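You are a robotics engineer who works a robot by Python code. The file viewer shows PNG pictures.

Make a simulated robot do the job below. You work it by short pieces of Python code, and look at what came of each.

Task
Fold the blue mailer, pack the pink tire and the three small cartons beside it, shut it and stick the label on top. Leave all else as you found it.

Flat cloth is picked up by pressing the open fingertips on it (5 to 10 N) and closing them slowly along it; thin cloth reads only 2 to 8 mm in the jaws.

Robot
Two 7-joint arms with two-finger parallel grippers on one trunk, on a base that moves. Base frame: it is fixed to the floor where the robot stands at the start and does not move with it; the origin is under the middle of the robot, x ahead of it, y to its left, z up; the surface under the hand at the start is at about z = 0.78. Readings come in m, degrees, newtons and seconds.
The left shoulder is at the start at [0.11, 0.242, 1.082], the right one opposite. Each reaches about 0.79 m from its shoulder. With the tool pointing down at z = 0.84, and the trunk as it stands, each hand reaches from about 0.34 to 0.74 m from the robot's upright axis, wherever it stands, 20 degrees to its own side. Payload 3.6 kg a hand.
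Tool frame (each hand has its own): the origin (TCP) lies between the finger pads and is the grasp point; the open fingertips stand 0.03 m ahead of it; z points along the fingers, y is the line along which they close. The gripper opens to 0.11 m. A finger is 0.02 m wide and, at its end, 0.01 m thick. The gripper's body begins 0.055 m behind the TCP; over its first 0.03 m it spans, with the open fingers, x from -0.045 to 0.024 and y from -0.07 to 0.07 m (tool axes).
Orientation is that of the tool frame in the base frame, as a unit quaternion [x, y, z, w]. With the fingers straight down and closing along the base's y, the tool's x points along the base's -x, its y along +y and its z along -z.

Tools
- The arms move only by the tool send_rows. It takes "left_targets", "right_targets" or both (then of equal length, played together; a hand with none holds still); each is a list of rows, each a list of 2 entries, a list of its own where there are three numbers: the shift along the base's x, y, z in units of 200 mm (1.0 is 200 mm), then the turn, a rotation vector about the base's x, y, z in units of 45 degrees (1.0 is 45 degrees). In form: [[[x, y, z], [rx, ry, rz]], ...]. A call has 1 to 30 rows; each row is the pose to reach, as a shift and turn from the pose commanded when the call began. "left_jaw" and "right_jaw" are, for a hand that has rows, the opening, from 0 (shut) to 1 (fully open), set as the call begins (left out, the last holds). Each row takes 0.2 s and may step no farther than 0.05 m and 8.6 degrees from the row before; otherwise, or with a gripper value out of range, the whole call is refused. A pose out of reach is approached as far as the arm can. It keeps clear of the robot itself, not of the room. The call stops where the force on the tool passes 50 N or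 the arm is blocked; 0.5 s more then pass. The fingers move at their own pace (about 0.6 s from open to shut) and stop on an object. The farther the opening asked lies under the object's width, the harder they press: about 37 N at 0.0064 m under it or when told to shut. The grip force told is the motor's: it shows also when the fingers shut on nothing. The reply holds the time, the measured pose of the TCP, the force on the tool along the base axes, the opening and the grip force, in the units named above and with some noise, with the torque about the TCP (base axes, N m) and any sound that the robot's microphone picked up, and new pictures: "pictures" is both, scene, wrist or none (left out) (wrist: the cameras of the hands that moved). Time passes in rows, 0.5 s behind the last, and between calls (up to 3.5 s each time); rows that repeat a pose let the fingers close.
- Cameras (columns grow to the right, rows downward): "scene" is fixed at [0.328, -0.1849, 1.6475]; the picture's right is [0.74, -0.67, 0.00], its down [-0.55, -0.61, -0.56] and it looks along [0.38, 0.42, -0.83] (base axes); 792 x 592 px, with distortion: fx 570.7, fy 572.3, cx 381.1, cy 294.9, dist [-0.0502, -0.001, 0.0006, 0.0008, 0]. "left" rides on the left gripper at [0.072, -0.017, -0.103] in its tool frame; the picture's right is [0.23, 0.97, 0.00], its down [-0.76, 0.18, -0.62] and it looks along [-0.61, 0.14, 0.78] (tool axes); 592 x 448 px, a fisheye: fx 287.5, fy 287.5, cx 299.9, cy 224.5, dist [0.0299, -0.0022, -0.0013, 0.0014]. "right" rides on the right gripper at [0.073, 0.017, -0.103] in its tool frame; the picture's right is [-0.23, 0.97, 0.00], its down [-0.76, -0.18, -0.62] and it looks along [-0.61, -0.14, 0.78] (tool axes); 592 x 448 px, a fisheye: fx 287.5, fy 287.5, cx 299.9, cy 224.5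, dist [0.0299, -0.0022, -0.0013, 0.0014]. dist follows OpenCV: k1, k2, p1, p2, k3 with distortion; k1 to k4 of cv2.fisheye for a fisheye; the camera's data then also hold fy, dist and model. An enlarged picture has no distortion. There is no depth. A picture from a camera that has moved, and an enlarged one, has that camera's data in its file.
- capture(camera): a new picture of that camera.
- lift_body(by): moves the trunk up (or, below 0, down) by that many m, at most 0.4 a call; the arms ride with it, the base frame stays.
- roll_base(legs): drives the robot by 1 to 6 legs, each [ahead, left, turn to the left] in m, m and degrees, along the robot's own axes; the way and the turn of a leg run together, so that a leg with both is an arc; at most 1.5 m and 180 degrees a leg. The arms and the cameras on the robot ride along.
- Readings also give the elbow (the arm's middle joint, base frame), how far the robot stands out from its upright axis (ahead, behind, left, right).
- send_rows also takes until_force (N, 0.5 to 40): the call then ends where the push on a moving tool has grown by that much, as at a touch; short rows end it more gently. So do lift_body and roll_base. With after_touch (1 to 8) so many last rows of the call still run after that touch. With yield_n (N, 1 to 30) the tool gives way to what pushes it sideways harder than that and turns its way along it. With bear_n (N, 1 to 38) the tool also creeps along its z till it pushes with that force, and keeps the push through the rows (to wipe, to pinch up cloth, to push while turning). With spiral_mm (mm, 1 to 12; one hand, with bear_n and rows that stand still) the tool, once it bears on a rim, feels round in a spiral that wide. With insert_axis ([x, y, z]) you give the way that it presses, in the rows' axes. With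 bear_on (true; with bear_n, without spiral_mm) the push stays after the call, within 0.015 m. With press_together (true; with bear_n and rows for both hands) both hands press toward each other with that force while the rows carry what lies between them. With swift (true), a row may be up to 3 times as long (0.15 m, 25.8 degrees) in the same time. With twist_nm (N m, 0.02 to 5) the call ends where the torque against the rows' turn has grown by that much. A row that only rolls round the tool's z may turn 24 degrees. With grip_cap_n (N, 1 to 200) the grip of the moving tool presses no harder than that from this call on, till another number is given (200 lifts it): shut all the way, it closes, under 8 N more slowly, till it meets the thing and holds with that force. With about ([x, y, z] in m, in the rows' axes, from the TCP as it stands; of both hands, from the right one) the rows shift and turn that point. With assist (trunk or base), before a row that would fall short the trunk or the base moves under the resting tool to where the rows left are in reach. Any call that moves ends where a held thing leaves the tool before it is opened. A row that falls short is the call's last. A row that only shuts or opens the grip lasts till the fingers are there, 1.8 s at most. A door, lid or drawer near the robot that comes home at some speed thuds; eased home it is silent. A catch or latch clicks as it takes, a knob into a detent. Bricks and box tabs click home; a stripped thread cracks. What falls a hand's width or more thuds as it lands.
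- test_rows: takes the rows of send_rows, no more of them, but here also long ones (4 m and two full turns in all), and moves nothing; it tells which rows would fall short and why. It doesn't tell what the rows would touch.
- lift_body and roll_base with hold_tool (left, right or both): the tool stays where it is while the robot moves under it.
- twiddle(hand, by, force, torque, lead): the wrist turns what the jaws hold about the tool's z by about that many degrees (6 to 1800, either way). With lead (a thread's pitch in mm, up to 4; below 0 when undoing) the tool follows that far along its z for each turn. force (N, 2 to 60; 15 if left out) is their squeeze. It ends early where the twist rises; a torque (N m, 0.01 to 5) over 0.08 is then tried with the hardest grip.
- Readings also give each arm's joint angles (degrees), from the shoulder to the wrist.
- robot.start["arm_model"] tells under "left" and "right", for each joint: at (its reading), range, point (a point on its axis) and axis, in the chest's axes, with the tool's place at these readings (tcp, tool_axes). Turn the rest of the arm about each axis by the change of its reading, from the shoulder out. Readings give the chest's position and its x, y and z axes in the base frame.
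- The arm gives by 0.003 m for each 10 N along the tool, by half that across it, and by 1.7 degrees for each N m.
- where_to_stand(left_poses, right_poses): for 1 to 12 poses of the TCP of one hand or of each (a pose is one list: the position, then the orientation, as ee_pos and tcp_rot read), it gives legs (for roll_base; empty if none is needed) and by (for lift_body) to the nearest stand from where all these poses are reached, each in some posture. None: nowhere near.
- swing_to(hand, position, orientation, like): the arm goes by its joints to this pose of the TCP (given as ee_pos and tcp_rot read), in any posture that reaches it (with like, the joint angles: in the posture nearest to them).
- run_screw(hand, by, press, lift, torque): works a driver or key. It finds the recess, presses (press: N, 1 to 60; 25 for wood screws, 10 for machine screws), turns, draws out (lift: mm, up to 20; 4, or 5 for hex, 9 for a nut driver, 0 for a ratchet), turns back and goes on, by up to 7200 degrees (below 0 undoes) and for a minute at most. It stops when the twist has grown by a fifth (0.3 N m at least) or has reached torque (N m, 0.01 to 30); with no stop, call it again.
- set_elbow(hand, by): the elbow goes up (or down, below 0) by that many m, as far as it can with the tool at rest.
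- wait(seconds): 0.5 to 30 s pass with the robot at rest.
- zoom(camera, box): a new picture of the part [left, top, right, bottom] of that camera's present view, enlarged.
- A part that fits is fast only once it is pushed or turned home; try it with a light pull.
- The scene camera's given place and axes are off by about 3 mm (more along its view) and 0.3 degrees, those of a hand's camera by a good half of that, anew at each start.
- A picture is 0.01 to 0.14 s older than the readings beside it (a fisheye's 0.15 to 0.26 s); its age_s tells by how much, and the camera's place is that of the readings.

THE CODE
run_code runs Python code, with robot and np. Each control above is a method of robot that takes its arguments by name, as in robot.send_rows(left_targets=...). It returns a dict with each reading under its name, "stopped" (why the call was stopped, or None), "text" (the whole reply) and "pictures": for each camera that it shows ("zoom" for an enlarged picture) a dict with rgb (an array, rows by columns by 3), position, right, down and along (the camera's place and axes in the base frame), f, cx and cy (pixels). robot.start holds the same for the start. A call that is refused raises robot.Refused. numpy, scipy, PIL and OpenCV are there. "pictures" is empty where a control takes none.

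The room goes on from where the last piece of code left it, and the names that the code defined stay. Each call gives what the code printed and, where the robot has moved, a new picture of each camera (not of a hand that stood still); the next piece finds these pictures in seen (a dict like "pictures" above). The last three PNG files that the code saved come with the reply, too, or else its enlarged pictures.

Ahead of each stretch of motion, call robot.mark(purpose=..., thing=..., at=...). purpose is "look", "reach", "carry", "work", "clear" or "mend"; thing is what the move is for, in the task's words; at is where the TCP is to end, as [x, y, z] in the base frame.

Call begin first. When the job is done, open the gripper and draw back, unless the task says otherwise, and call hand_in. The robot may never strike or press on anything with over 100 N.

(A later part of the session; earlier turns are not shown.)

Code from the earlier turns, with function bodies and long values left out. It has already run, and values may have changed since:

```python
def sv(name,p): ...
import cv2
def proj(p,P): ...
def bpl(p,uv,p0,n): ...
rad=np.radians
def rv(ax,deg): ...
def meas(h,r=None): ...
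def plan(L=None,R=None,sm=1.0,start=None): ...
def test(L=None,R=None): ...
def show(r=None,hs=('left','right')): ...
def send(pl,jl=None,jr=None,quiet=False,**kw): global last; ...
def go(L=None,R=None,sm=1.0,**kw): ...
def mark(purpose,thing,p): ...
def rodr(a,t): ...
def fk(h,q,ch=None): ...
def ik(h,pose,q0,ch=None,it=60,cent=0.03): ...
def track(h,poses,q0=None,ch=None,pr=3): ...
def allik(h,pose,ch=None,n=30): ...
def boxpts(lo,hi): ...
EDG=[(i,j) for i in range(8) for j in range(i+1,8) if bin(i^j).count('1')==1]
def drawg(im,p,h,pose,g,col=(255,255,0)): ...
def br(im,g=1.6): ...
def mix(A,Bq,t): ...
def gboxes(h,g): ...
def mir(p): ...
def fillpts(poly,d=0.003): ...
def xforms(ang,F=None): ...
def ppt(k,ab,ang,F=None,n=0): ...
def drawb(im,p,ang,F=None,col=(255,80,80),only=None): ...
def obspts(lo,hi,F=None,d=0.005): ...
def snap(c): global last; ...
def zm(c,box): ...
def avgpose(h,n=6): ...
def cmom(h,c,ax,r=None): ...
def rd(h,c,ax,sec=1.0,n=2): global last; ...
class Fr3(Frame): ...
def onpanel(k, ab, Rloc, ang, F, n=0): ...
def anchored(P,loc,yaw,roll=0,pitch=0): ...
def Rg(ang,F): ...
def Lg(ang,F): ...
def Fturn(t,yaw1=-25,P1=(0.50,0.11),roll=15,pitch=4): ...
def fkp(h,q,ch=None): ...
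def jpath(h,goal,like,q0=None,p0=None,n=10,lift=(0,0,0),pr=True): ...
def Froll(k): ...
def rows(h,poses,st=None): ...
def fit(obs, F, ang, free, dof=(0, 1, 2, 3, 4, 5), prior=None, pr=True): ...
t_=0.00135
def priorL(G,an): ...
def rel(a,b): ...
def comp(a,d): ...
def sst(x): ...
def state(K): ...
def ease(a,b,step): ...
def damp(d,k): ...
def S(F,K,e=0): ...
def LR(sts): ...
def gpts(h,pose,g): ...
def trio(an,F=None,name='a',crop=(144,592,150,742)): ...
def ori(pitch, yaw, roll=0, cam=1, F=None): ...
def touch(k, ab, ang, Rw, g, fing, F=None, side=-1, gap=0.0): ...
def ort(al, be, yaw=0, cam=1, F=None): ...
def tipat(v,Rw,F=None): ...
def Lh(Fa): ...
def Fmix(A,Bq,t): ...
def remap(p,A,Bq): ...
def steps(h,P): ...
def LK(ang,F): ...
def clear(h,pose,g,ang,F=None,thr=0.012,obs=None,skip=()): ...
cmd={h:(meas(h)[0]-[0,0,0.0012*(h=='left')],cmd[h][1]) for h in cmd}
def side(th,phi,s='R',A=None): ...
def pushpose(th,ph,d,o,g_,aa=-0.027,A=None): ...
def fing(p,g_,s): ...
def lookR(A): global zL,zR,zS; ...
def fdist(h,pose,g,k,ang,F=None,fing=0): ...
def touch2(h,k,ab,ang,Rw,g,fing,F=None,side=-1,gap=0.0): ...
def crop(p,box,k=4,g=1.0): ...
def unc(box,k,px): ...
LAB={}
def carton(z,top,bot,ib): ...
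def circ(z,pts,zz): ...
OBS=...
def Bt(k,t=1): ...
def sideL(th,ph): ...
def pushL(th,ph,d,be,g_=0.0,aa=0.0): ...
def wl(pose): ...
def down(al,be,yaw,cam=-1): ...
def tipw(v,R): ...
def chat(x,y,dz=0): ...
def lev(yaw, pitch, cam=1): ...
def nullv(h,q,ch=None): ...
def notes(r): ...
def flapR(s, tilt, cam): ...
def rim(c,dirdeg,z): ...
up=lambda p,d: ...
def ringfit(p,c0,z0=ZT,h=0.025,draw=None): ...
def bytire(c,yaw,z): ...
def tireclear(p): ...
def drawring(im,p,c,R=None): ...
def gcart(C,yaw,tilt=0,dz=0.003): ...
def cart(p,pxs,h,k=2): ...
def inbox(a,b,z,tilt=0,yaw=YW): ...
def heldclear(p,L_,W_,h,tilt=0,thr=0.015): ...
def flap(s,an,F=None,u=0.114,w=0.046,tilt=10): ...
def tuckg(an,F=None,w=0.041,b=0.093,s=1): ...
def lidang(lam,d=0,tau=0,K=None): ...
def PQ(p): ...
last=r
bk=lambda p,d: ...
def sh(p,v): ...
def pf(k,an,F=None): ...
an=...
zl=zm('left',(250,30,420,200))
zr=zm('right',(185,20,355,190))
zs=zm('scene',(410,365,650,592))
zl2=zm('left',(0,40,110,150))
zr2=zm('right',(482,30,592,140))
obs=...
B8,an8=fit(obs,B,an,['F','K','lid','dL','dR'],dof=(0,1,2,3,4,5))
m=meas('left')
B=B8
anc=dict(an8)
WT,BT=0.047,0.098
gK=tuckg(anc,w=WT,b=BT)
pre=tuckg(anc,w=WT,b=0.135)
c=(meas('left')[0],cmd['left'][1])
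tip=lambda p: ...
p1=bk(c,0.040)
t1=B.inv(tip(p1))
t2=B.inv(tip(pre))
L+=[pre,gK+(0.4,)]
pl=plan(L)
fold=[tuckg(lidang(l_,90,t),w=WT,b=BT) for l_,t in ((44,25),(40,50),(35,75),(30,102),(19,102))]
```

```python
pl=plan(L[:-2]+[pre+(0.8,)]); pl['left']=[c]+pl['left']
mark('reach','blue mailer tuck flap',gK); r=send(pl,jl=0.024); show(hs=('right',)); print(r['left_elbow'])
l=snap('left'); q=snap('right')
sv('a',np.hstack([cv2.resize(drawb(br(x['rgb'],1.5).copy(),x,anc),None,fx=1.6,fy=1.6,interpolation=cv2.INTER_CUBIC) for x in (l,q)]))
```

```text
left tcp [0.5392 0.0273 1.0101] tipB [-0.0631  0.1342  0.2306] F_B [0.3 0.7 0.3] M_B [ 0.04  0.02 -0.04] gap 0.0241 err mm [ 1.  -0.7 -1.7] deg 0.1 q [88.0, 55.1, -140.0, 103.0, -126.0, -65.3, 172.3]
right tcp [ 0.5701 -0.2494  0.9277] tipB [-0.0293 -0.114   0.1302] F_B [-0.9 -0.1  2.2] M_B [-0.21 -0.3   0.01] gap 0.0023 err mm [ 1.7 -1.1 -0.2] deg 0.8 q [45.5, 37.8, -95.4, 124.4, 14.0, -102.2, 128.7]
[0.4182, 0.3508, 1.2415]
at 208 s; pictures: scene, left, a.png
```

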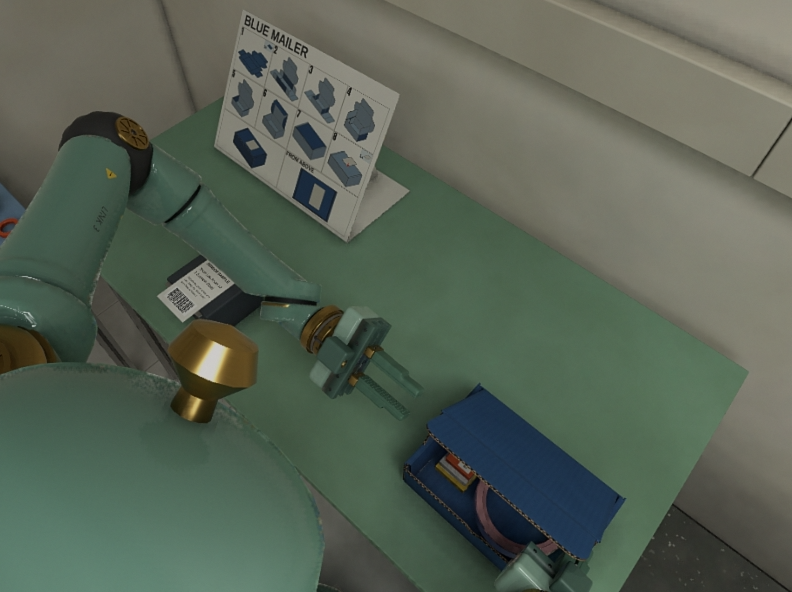

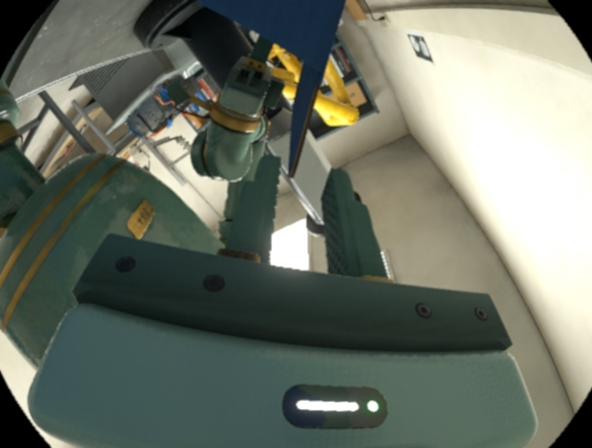

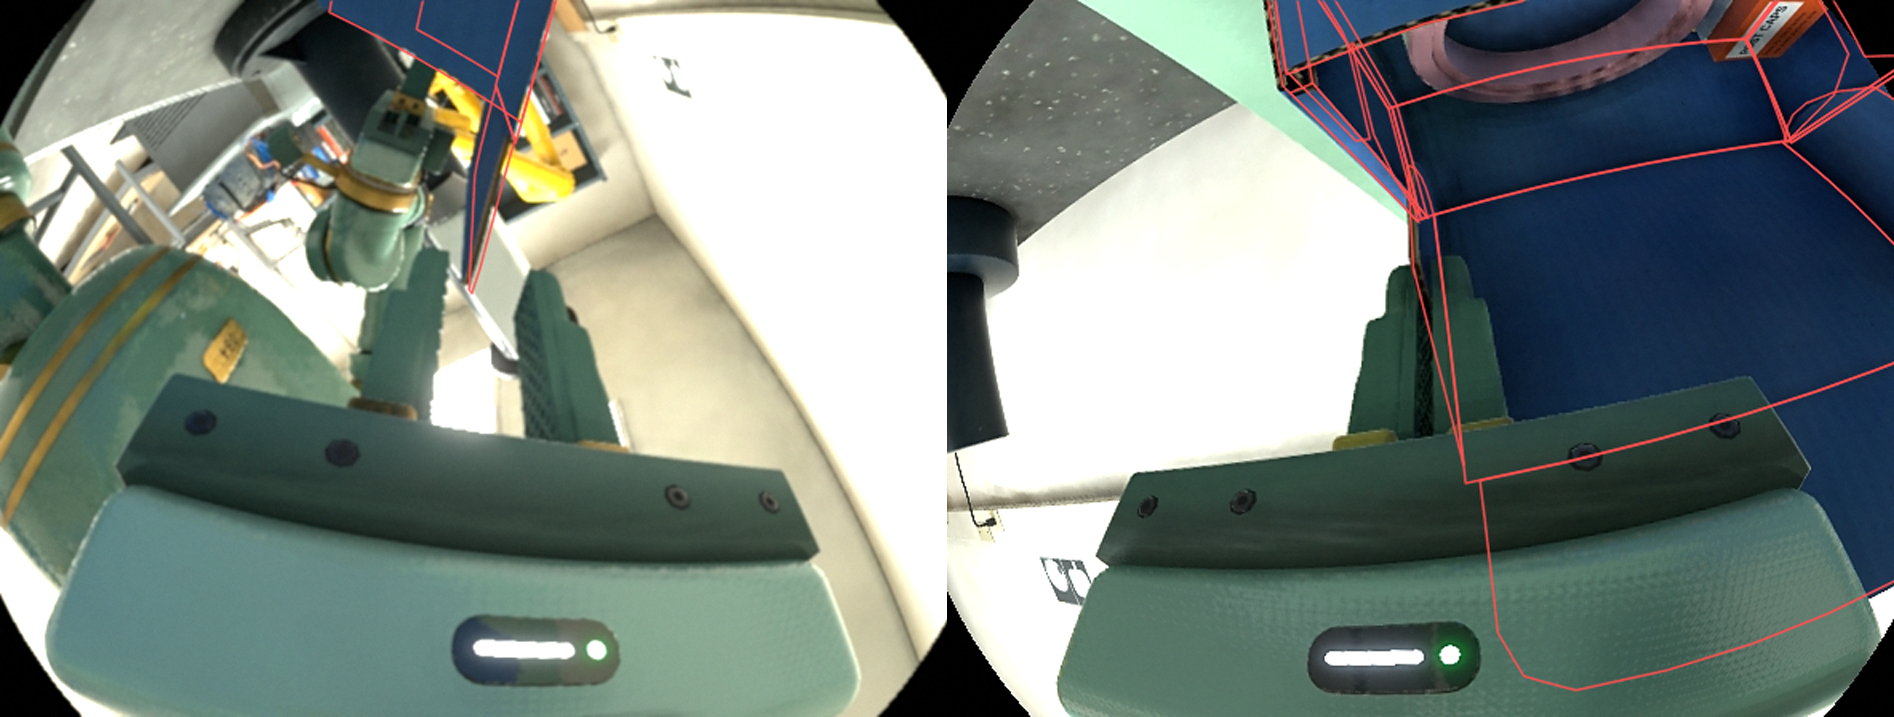

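```python
cmd['left']=(meas('left')[0],cmd['left'][1])
mark('reach','blue mailer tuck flap',gK)
r=go([gK+(0.5,)])
l=snap('left'); zl=zm('left',(215,20,395,200))
sv('a',drawg(drawb(br(zl['rgb'],1.8).copy(),zl,anc),zl,'left',meas('left'),0.024))
g=rel(pf('tuck',anc),meas('left')); print(tip(g)-[0.3272,0,0])
```

```text
left tcp [ 0.5415 -0.0086  1.0129] tipB [-0.0635  0.0982  0.2335] F_B [-0.2  0.4 -0.1] M_B [-0.02  0.03  0.  ] gap 0.0241 err mm [0.6 0.3 1.1] deg 0.3 q [86.4, 51.5, -137.1, 105.0, -123.4, -60.0, 167.8]
[ 0.0475  0.0982 -0.0011]
at 209 s; pictures: scene, left, a.png
```

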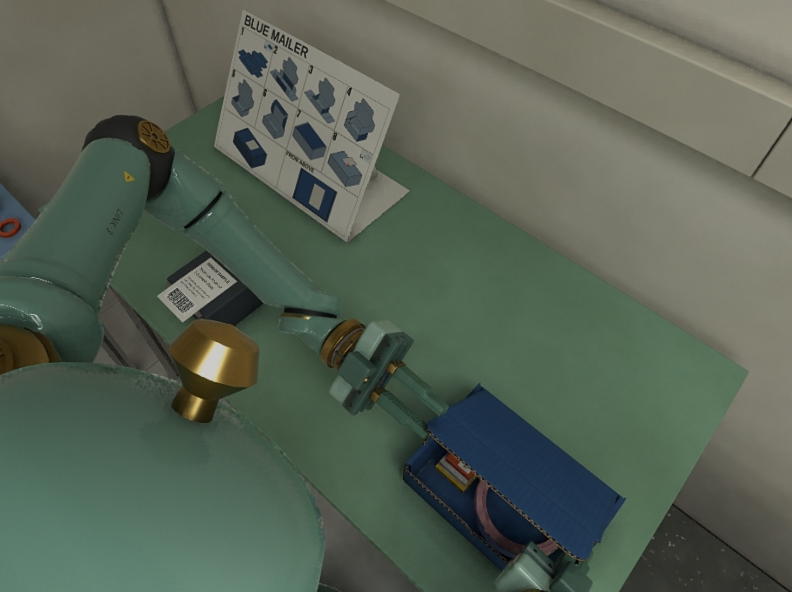

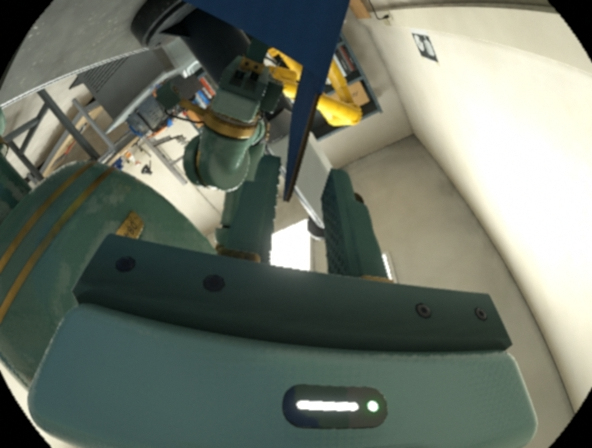

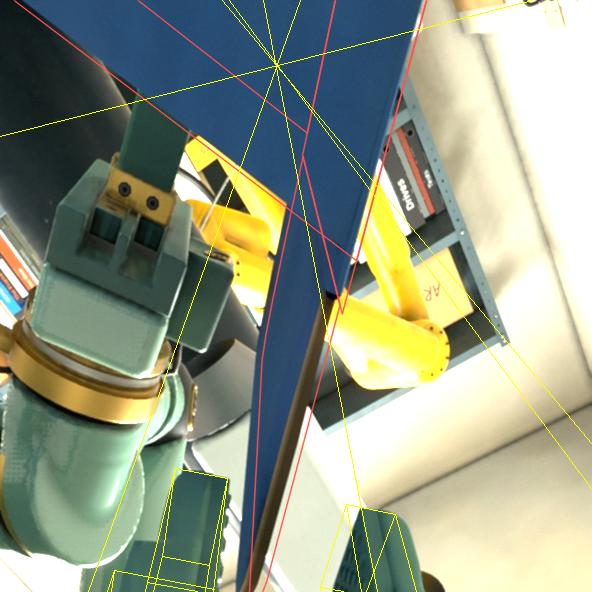

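```python
zs=zm('scene',(395,365,650,592)); zl3=zm('left',(240,130,360,250)); zr=zm('right',(185,20,355,190))
sv('a',np.hstack([drawb(br(zl3['rgb'],1.8).copy(),zl3,anc),br(zl['rgb'],2.2)])); sv('b',drawb(br(zs['rgb'],2.0).copy(),zs,anc))
```

```text
at 209 s; pictures: a.png, b.png
```

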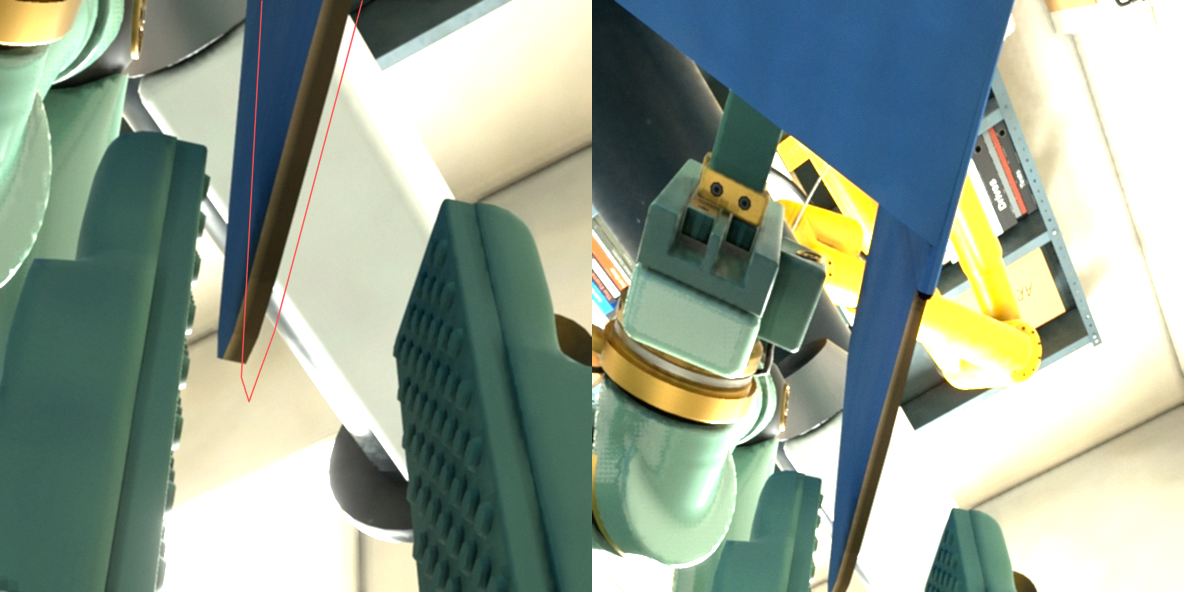

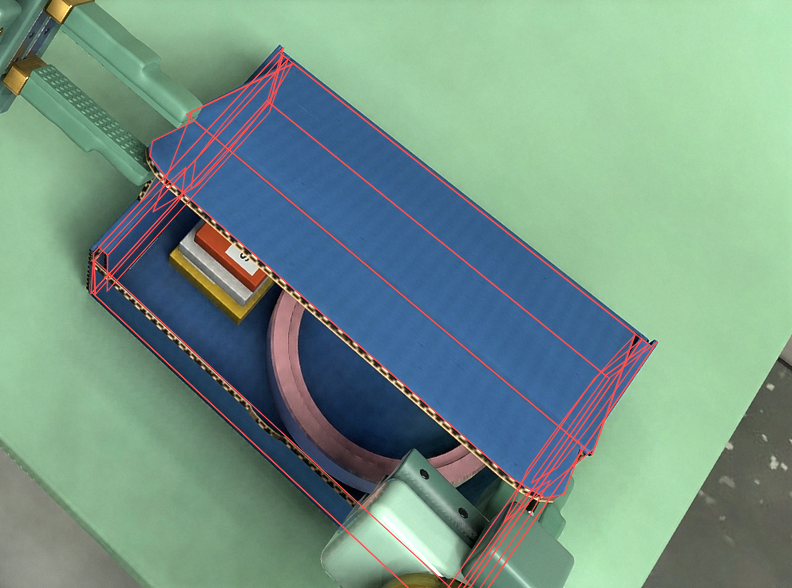

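```python
z3=zm('scene',(405,385,485,450))
im=br(z3['rgb'],1.8).copy(); im2=im.copy()
m=meas('left')
for lo,hi in gboxes('left',0.024)[:2]:
    uv=proj(z3,m[0]+m[1].apply(boxpts(lo,hi)))
    for i,j in EDG: cv2.line(im2,tuple(uv[i].astype(int)),tuple(uv[j].astype(int)),(255,255,0),1)
sv('a',np.hstack([im,drawb(im2,z3,anc,only=('lid','tuck','dL'))]))
```

```text
at 209 s; pictures: a.png
```

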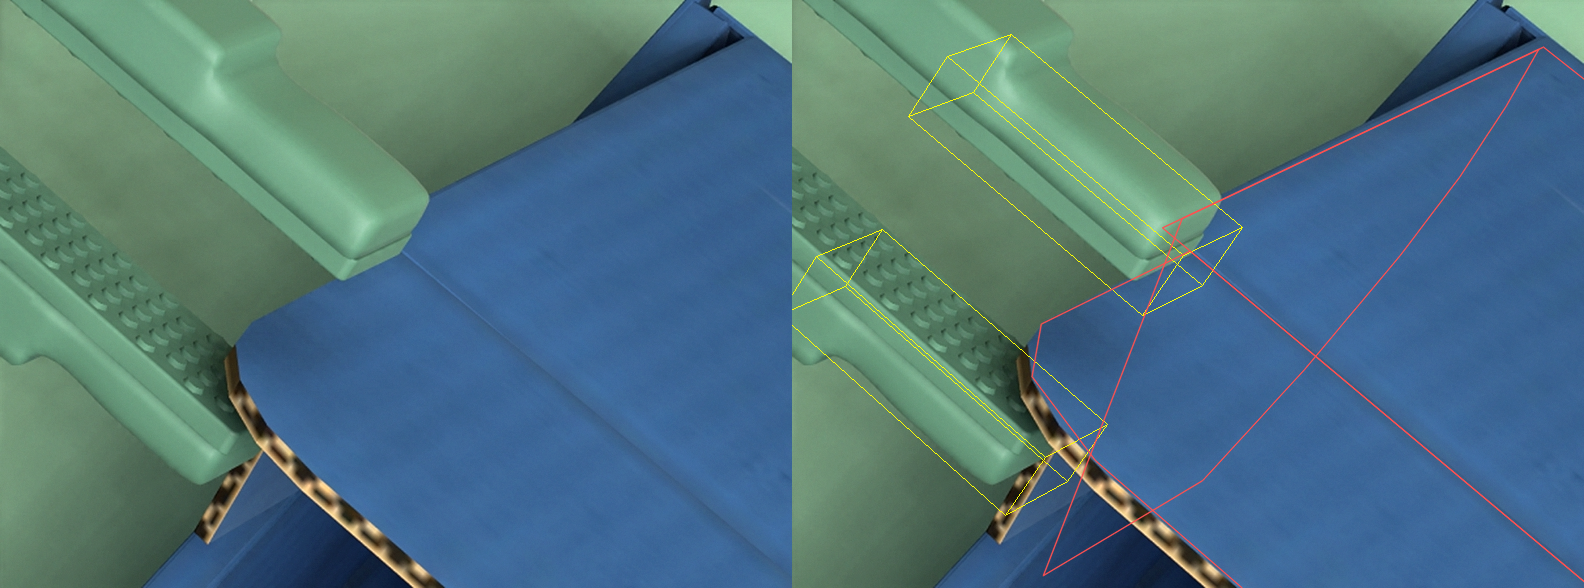

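```python
Rt=pf('tuck',anc)[1]
dB=Rt.apply([-0.001,-0.0035,0.0023]); print(dB)
B=Fr3(B8.o+dB,B8.R)
BT=0.096; gK=tuckg(anc,w=WT,b=BT)
cmd['left']=(meas('left')[0],cmd['left'][1])
r=send({'left':[gK]})
r=send({'left':[gK]},jl=0.0,grip_cap_n=200); show(hs=('right',))
g=rel(pf('tuck',anc),meas('left')); print(tip(g)-[0.3272,0,0],r['left_gripper_force'])
z3=zm('scene',(405,385,485,450)); zl3=zm('left',(240,60,400,220))
sv('a',np.hstack([br(z3['rgb'],1.8)[:588],drawb(br(zl3['rgb'],1.8).copy(),zl3,anc)[:588]]))
```

```text
[-0.0007 -0.0036 -0.0023]
left tcp [ 0.5397 -0.0128  1.011 ] tipB [-0.0645  0.0977  0.2339] F_B [-0.4  0.   0.4] M_B [0.   0.01 0.02] gap 0.0241 err mm [-0.7  1.6  1.5] deg 0.3 q [85.6, 50.8, -136.6, 105.0, -122.9, -59.3, 166.5]
left tcp [ 0.5394 -0.0132  1.0108] tipB [-0.0649  0.0973  0.2336] F_B [0.9 1.1 0.9] M_B [ 0.04 -0.1  -0.01] gap 0.0019 err mm [-1.   1.2  1.3] deg 0.2 q [85.6, 50.8, -136.6, 105.1, -123.0, -59.1, 166.3]
right tcp [ 0.57   -0.2494  0.9275] tipB [-0.0284 -0.1106  0.1324] F_B [-1.1  1.2  3.3] M_B [-0.17 -0.29 -0.04] gap 0.0023 err mm [ 1.6 -1.1 -0.4] deg 0.8 q [45.4, 37.8, -95.4, 124.4, 13.9, -102.2, 128.8]
[ 0.0486  0.0973 -0.0002] 37.6
at 211 s; pictures: scene, left, a.png
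```

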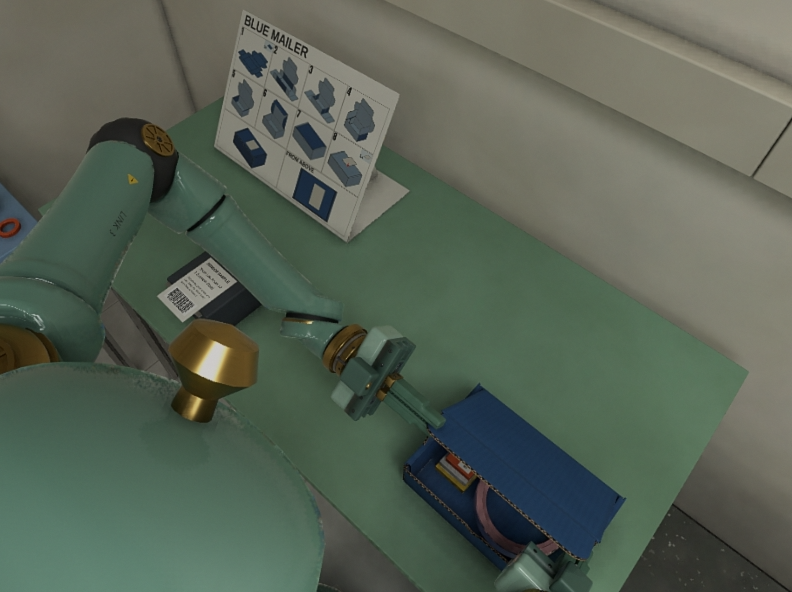

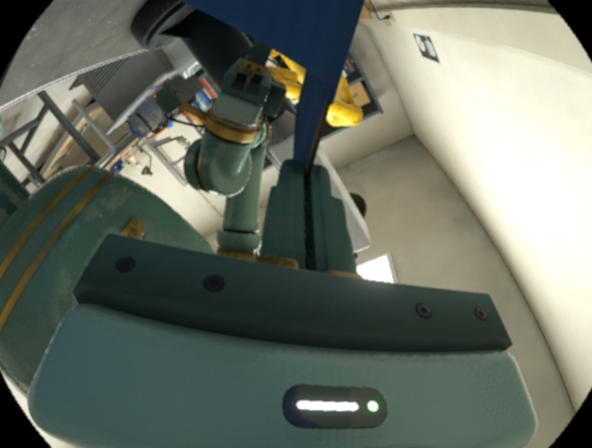

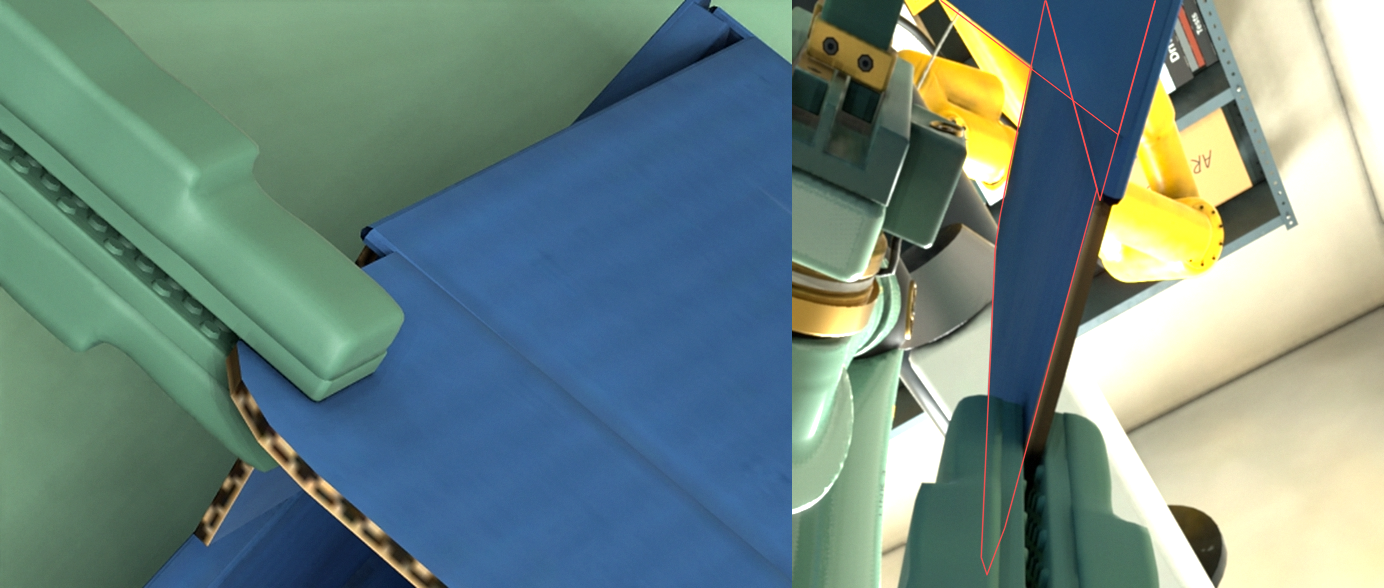

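```python
cmd['left']=(meas('left')[0],cmd['left'][1]); GT=rel(pf('tuck',anc),cmd['left'])
H0=ppt('lid',(0.162,0),anc); Rz=rv([0,0,1],4.2); print('hinge',H0)
H1=H0+Rz.apply([0.005,0,0]); H1[2]=0.8595
B9=Fr3(H1-Rz.apply([0.0843+0.0777*np.cos(rad(89.3)),0,0.0777]),Rz); print(B9.o)
A6=dict(anc,K=89.3,F=87.5); lam0=180-anc['K']-anc['lid']
def tk(l_,t,s=1.0):
    a=comp(pf('tuck',lidang(l_,90,t,anc['K']),B),GT); b=comp(pf('tuck',lidang(l_,90,t),B9),GT)
    return (a[0]*(1-s)+b[0]*s,mix(a[1],b[1],s))
n=17; ss=ease(0,1,1/(n-1)); TAU=101.5
foldL=[tk(lam0+(29-lam0)*s,TAU*s,s) for s in ss]; print(len(foldL),steps('left',foldL))
cR=(meas('right')[0],cmd['right'][1]); cmd['right']=cR
p1=bk(cR,0.040); RP=ort(15,0,0,-1,F=B9)
wR=tipat((-0.06,-0.20,0.19),mix(cR[1],RP,0.8),B9)
Rw=[bk(cR,0.012)+(0.5,),(p1[0]+B.R.apply([0,-0.003,0]),p1[1],0.7),(p1[0]+B.R.apply([0.005,-0.085,0.005]),mix(cR[1],RP,0.08)),wR+(0.7,)]
PR=[cR]+plan(None,Rw)['right']; print(len(PR))
k0=next(i for i,p in enumerate(PR) if B.inv(tip(p))[1]<-0.185); print(k0)
PL=[cmd['left']]*k0+foldL; PR=PR+[PR[-1]]*(len(PL)-len(PR)); ANG=[anc]*k0+[lidang(lam0+(29-lam0)*s,90,TAU*s) for s in ss]
print('R',[(i,clear('right',p,0.024,a,thr=0.010)) for i,(p,a) in enumerate(zip(PR,ANG)) if clear('right',p,0.024,a,thr=0.010)])
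print('L',[(i,clear('left',p,0.0027,a,F=B9,thr=0.006,skip=('tuck',))) for i,(p,a) in enumerate(zip(PL,ANG)) if i>len(PL)-4])
for l_ in (29,25,22,19): print(l_,B9.inv(ppt('tuck',(0.3985,0),lidang(l_,90,TAU),B9,-t_)),clear('left',tk(l_,TAU),0.0027,lidang(l_,90,TAU),F=B9,thr=0.02,skip=('tuck','dL')))
print('F top inner',B9.inv(ppt('F',(-0.1617,0),A6,B9,t_)))
test(PL,PR)
```

```text
hinge [ 0.6967 -0.1295  0.8572]
[ 0.6167 -0.1354  0.7818]
17 (np.float64(0.009), np.float64(7.4))
12
5
R []
L [(19, {}), (20, {'dL': 'tip- 3'}), (21, {'dL': 'tip- 1'})]
29 [-0.082   0.      0.0902] {}
25 [-0.0824  0.      0.0785] {'F': 'tip+ 15', 'eFL': 'tip- 13', 'oL': 'tip- 10', 'sL': 'tip- 10', 'iL': 'tip- 10'}
22 [-0.0822  0.      0.0697] {'F': 'tip+ 6', 'eFL': 'tip- 5', 'oL': 'tip- 2', 'sL': 'tip- 2', 'iL': 'tip- 2'}
19 [-0.0816  0.      0.061 ] {'F': 'tip+ -2', 'eFL': 'tip- -3', 'oL': 'tip- -5', 'sL': 'tip- -5', 'iL': 'tip- -5'}
F top inner [-0.0863 -0.      0.0774]
every row is in reach
at 211 s; pictures: scene
```

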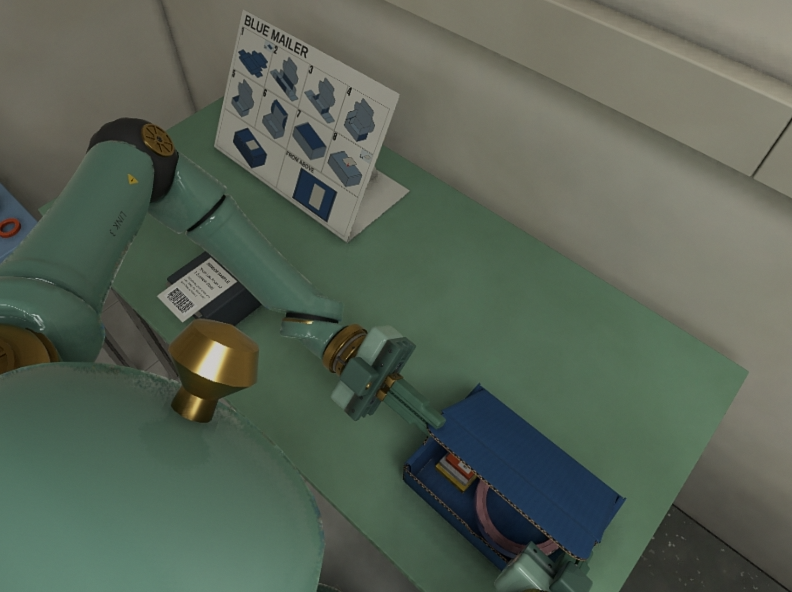

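```python
PL=[cmd['left']]+PL; PR=PR+[PR[-1]]
mark('work','blue mailer tuck flap',PL[-1])
r=send({'left':PL,'right':PR},jr=0.024,grip_cap_n=200); an=lidang(29,90,TAU); B=B9
l=snap('left'); q=snap('right'); zs=zm('scene',(385,380,635,592))
sv('a',np.hstack([cv2.resize(drawb(br(x['rgb'],1.5).copy(),x,an),None,fx=1.6,fy=1.6,interpolation=cv2.INTER_CUBIC) for x in (l,q)]))
sv('b',br(zs['rgb'],2.0))
```

```text
left tcp [ 0.534  -0.015   0.8935] tipB [-0.0719  0.0961  0.1161] F_B [-1.2  1.   2. ] M_B [0.08 0.1  0.04] gap 0.0019 err mm [ 0.5 -1.1  0.1] deg 0.6 q [52.9, 45.2, -109.7, 81.5, -141.5, -63.8, 57.8]
right tcp [ 0.5599 -0.3402  0.9979] tipB [-0.0573 -0.2     0.1923] F_B [ 0.2  0.6 -0.2] M_B [-0.   -0.01 -0.03] gap 0.0244 err mm [ 0.1  0.  -1.5] deg 0.4 q [68.5, 57.1, -88.3, 135.3, 72.5, -95.7, 106.9]
at 217 s; pictures: scene, right, left, a.png, b.png
```

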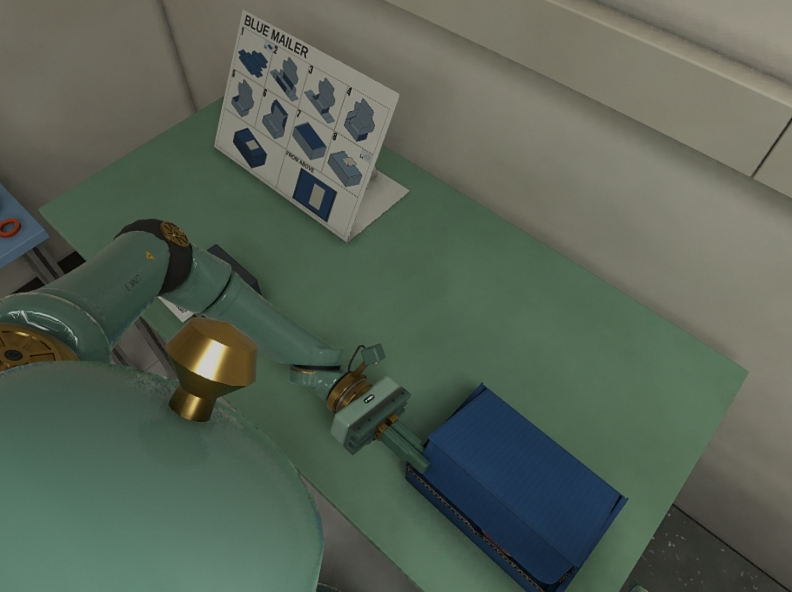

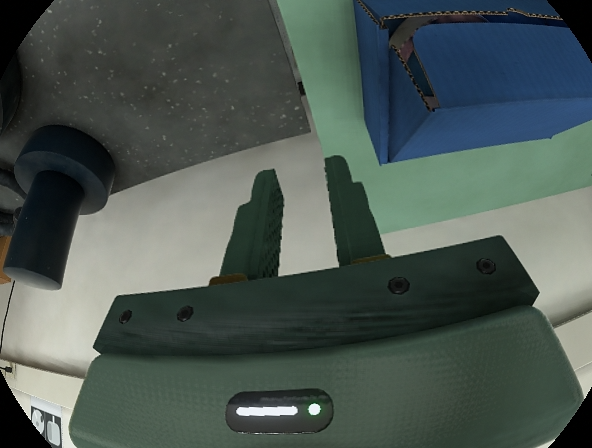

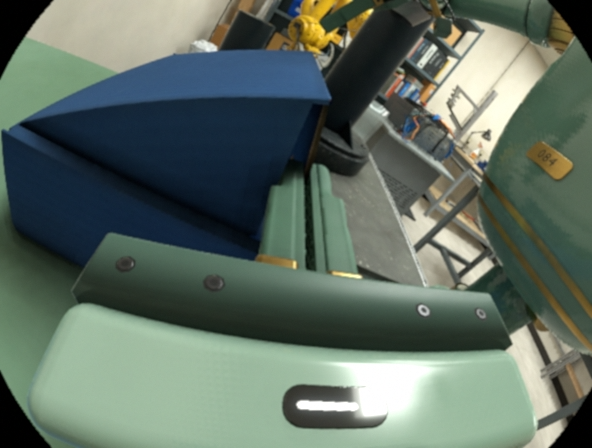

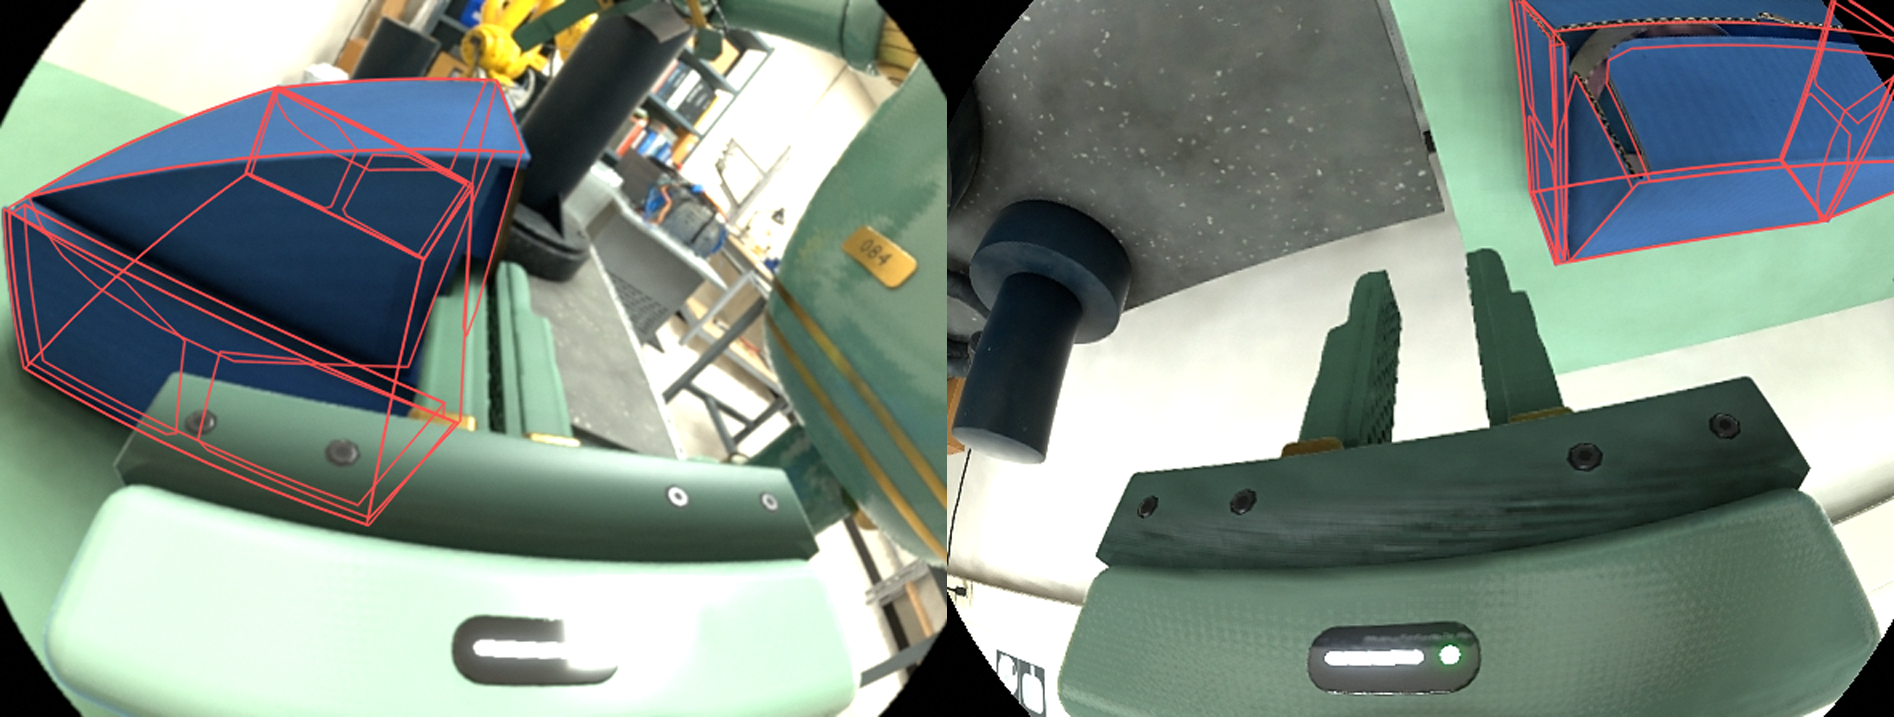

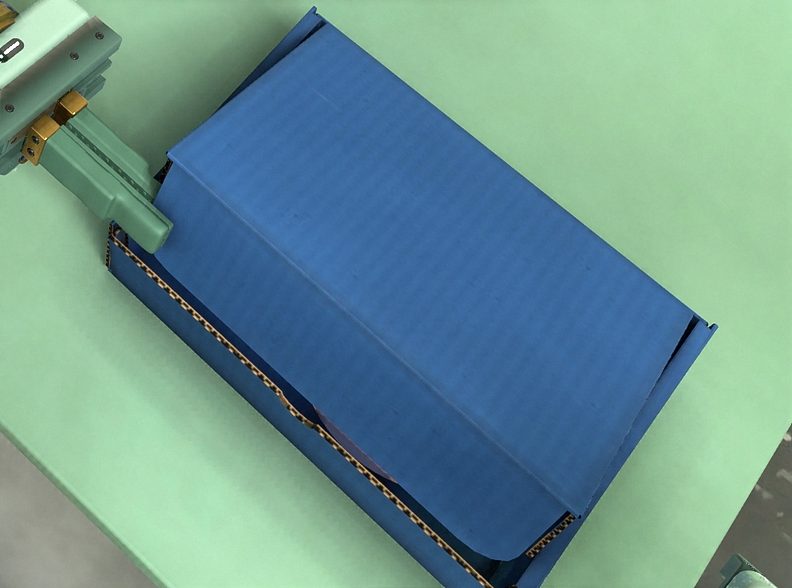

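```python
P=[tk(27,TAU),tk(24.5,TAU),tk(22.3,100.5)]
mark('work','blue mailer lid',P[-1])
r=send({'left':P},until_force=7); an=lidang(22.3,90,100.5)
q=snap('right'); zr=zm('right',(370,0,530,110)); zs=zm('scene',(390,430,590,592))
sv('a',br(zr['rgb'],2.0)); sv('b',br(zs['rgb'],2.0))
```

```text
left tcp [ 0.5309 -0.018   0.8744] tipB [-0.077   0.0933  0.0925] F_B [-0.3  2.1  5.9] M_B [ 0.08  0.08 -0.01] gap 0.0019 err mm [ 1.1 -3.9 -0.3] deg 0.3 q [49.9, 42.7, -108.3, 76.5, -141.6, -66.7, 52.7]
at 218 s; pictures: scene, left, a.png, b.png
```

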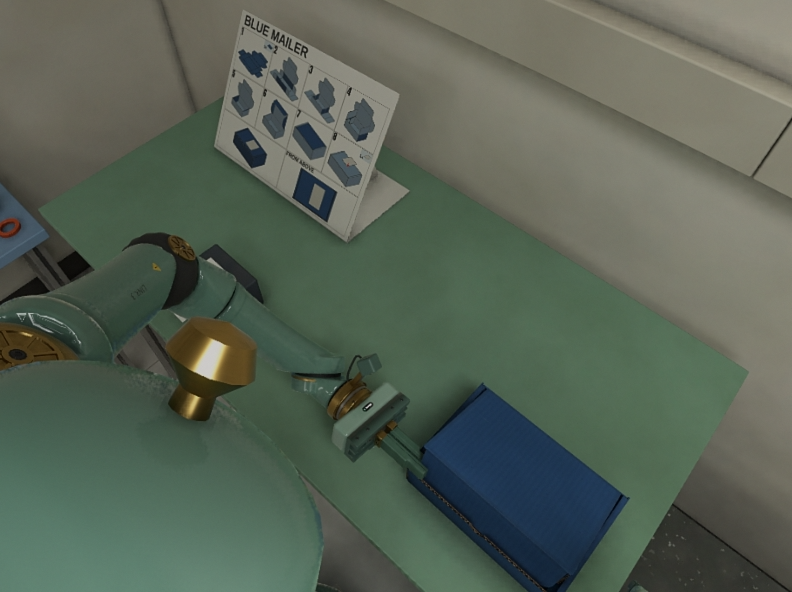

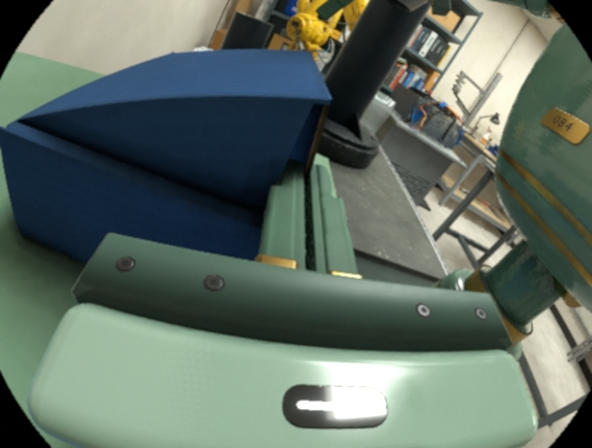

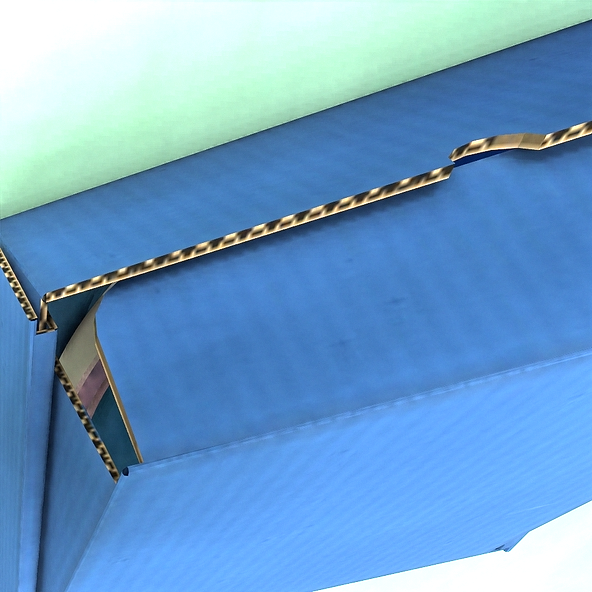

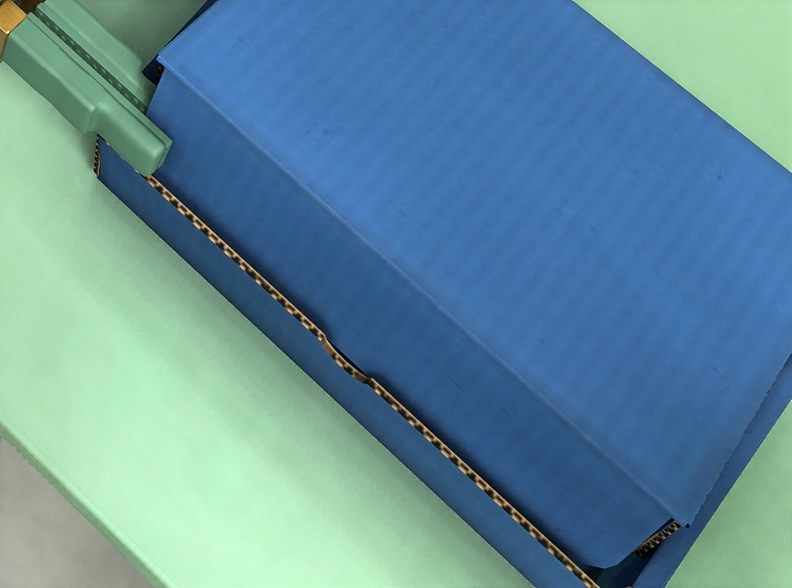

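```python
print(LAB)
LN=np.array([0.4117,0.4403,0.8595]); LY=2.9; ul=np.array([np.cos(rad(LY)),np.sin(rad(LY)),0])
for cam in (1,-1):
    print('cam',cam)
    pk=tipw(LN+ul*0.015,lev(LY,5,cam)); pr_=tipw(LN-ul*0.05,lev(LY,5,cam))
    c=cmd['left']; p1=bk(c,0.05)
    W=[p1,tipw((0.47,0.14,0.91),mix(c[1],pr_[1],0.3)),tipw((0.39,0.30,0.90),mix(c[1],pr_[1],0.7)),pr_,pk]
    P=plan(W)['left']; print(len(P)); q,_=track('left',P,pr=5)
    test(P[-30:])
    lq=tipat((-0.04,0,0.10),lev(4.2,20,cam))
    P2=plan([tipw(LN+[-0.05,0,0.05],lev(LY,5,cam)),tipw((0.50,0.15,0.96),lev(-10,20,cam)),lq],start={'left':pk})['left']; track('left',P2,q0=q,pr=6)
    test([P[5],P[10],P[15],P[-1]]+P2[2::2]+[lq])
```

```text
{'nearR': array([0.4142, 0.4022, 0.8585]), 'nearL': array([0.4091, 0.4783, 0.8575]), 'farL': array([0.5214, 0.4846, 0.8597]), 'farR': array([0.5255, 0.4072, 0.8634])}
cam 1
20
0 [  51.   45. -110.   76. -140.  -70.   53.] err 0.000 elb [0.4  0.31 1.11] wr [0.51 0.19 0.87]
5 [  33.   63. -103.   80. -116.  -95.   65.] err 0.000 elb [0.3  0.37 1.14] wr [0.38 0.32 0.86]
10 [   6.   68.  -91.   78.  -83. -120.   91.] err 0.000 elb [0.23 0.39 1.14] wr [0.24 0.37 0.85]
15 [ -15.   69.  -77.   72.  -59. -121.  122.] err 0.000 elb [0.19 0.39 1.16] wr [0.15 0.41 0.87]
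19 [  -9.   72.  -75.   72.  -60. -102.  122.] err 0.000 elb [0.21 0.4  1.17] wr [0.21 0.43 0.88]
every row is in reach
0 [ -13.   74.  -75.   75.  -58. -105.  123.] err 0.000 elb [0.2  0.4  1.18] wr [0.19 0.43 0.89]
6 [-13.  88. -73. 120. -60. -92.  85.] err 0.000 elb [0.23 0.42 1.25] wr [0.22 0.3  0.99]
12 [  1.  55. -67. 134. -33. -78.  24.] err 0.000 elb [0.23 0.35 1.09] wr [0.32 0.08 1.01]
18 [  8.   6. -68.  96. -36. -89.  18.] err 0.000 elb [0.26 0.11 0.98] wr [ 0.37 -0.15  0.96]
every row is in reach
cam -1
21
0 [  51.   45. -110.   76. -140.  -70.   53.] err 0.000 elb [0.4  0.31 1.11] wr [0.51 0.19 0.87]
5 [  51.   77. -112.  104. -143.  -49.   18.] err 0.000 elb [0.29 0.41 1.21] wr [0.4  0.31 0.97]
10 [  31.   93. -109.  111. -106.  -57.  -40.] err 0.000 elb [0.23 0.42 1.27] wr [0.27 0.36 0.99]
15 [  13.   83. -110.   93.  -64. -102.  -55.] err 0.000 elb [0.23 0.42 1.22] wr [0.17 0.4  0.94]
20 [   7.   72.  -98.   72.  -50. -109.  -54.] err 0.000 elb [0.23 0.4  1.17] wr [0.21 0.43 0.88]
every row is in reach
0 [   3.   75.  -96.   75.  -49. -112.  -54.] err 0.000 elb [0.22 0.4  1.18] wr [0.19 0.43 0.89]
6 [  3.  88. -90. 120. -59. -92. -95.] err 0.000 elb [0.23 0.42 1.25] wr [0.22 0.3  0.99]
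12 [  14.   57.  -81.  134.  -29.  -86. -148.] err 0.000 elb [0.27 0.36 1.1 ] wr [0.32 0.08 1.01]
18 [  22.    9.  -84.   96.  -18. -106. -146.] err 0.000 elb [0.33 0.13 0.99] wr [ 0.37 -0.15  0.96]
every row is in reach
at 218 s; pictures: scene
```

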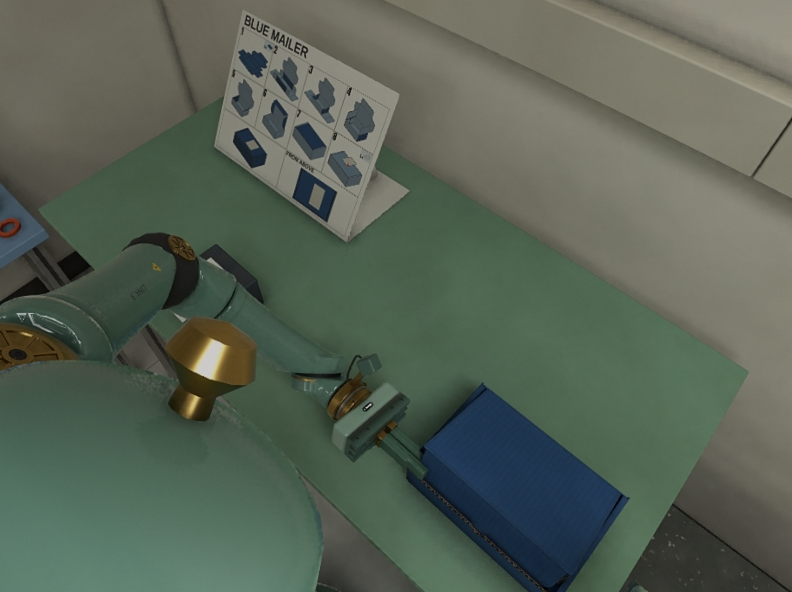

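```python
# hinge follows the left hand's drift
B=Fr3(B9.o+np.array([0.001,-0.0025,0]),B9.R)
RP=ort(8,0,0,-1)
def press(l_,gap=0.0): return touch('lid',(0.162+0.140,-0.005),lidang(l_,90,97),RP,0.0,0,B,-1,gap)
cR=(meas('right')[0],cmd['right'][1]); cmd['right']=cR
PRa=plan(None,[sh(press(22.3,0.03),[0,-0.06,0.01]),press(22.3,0.02),press(22.3,0.004)+(0.5,)])['right']
PRb=[press(l_) for l_ in ease(22.3,0.0,3.4)]
c=(meas('left')[0],cmd['left'][1]); cmd['left']=c
nout=-pf('tuck',an)[1].apply([0,0,1]); c1=(c[0]+nout*0.002+[0,0,0.001],c[1])
pk=tipw(LN+ul*0.015,lev(LY,4,1)); pre=tipw(LN-ul*0.045+[0,0,0.003],lev(LY,4,1))
W=[bk(c1,0.035)+(0.6,),tipw((0.505,0.05,0.905),mix(c[1],pre[1],0.12)),tipw((0.43,0.17,0.925),mix(c[1],pre[1],0.45)),tipw((0.37,0.32,0.90),mix(c[1],pre[1],0.8)),pre+(0.9,)]
PLb=plan(W,start={'left':c1})['left']
PL=[c1]*len(PRa)+PLb; PR=PRa+[press(22.3,0.002)]+PRb; n=max(len(PL),len(PR)); PR+=[PR[-1]]*(n-len(PR)); PL+=[PL[-1]]*(n-len(PL))
print(len(PRa),len(PRb),len(PLb),n,steps('left',PL),steps('right',PR))
ANG=[an]*(len(PRa)+1)+[lidang(l_,90,97) for l_ in ease(22.3,0.0,3.4)]; ANG+=[ANG[-1]]*(n-len(ANG))
print('L',[(i,clear('left',p,0.0065,a,thr=0.02)) for i,(p,a) in enumerate(zip(PL,ANG)) if i>=len(PRa) and clear('left',p,0.0065,a,thr=0.02)])
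print('R',[(i,clear('right',p,0.0,a,thr=0.012)) for i,(p,a) in enumerate(zip(PR,ANG)) if i<=len(PRa) and clear('right',p,0.0,a,thr=0.012)])
def armclear(h,P):
    q=last[h+'_joint angles']; o=[]
    O=np.vstack([OBS['disp'],OBS['label']])
    for p in P:
        q,_=ik(h,p,q); pts=fk(h,q)[2]; S=np.vstack([np.linspace(pts[3],pts[5],10),np.linspace(pts[5],pts[5]+0.6*(p[0]-pts[5]),5)])
        o.append((np.linalg.norm(S[:,None]-O[None],axis=2).min(),pts[5][2]))
    return np.array(o).round(3)
print(armclear('left',PL[len(PRa):]).T)
test(PL,PR)
```

```text
7 8 18 25 (np.float64(0.038), np.float64(7.6)) (np.float64(0.039), np.float64(4.2))
L [(7, {'F': 'tip+ 8', 'tuck': 'tip- 1', 'eFL': 'tip- 6', 'dL': 'tip- 2', 'oL': 'tip- 3', 'sL': 'tip- 3', 'iL': 'tip- 3'}), (8, {'F': 'tip+ 14', 'eFL': 'tip- 13', 'dL': 'tip- 19', 'oL': 'tip- 10', 'sL': 'tip- 10', 'iL': 'tip- 15'})]
R [(6, {'lid': 'tip+ 5'}), (7, {'lid': 'tip+ 3'})]
[[0.181 0.162 0.136 0.113 0.1   0.101 0.116 0.132 0.149 0.151 0.149 0.147 0.149 0.153 0.15  0.147 0.148 0.148]
 [0.876 0.876 0.878 0.879 0.874 0.87  0.868 0.868 0.868 0.866 0.865 0.866 0.869 0.873 0.874 0.875 0.877 0.878]]
every row is in reach
at 218 s; pictures: scene
```

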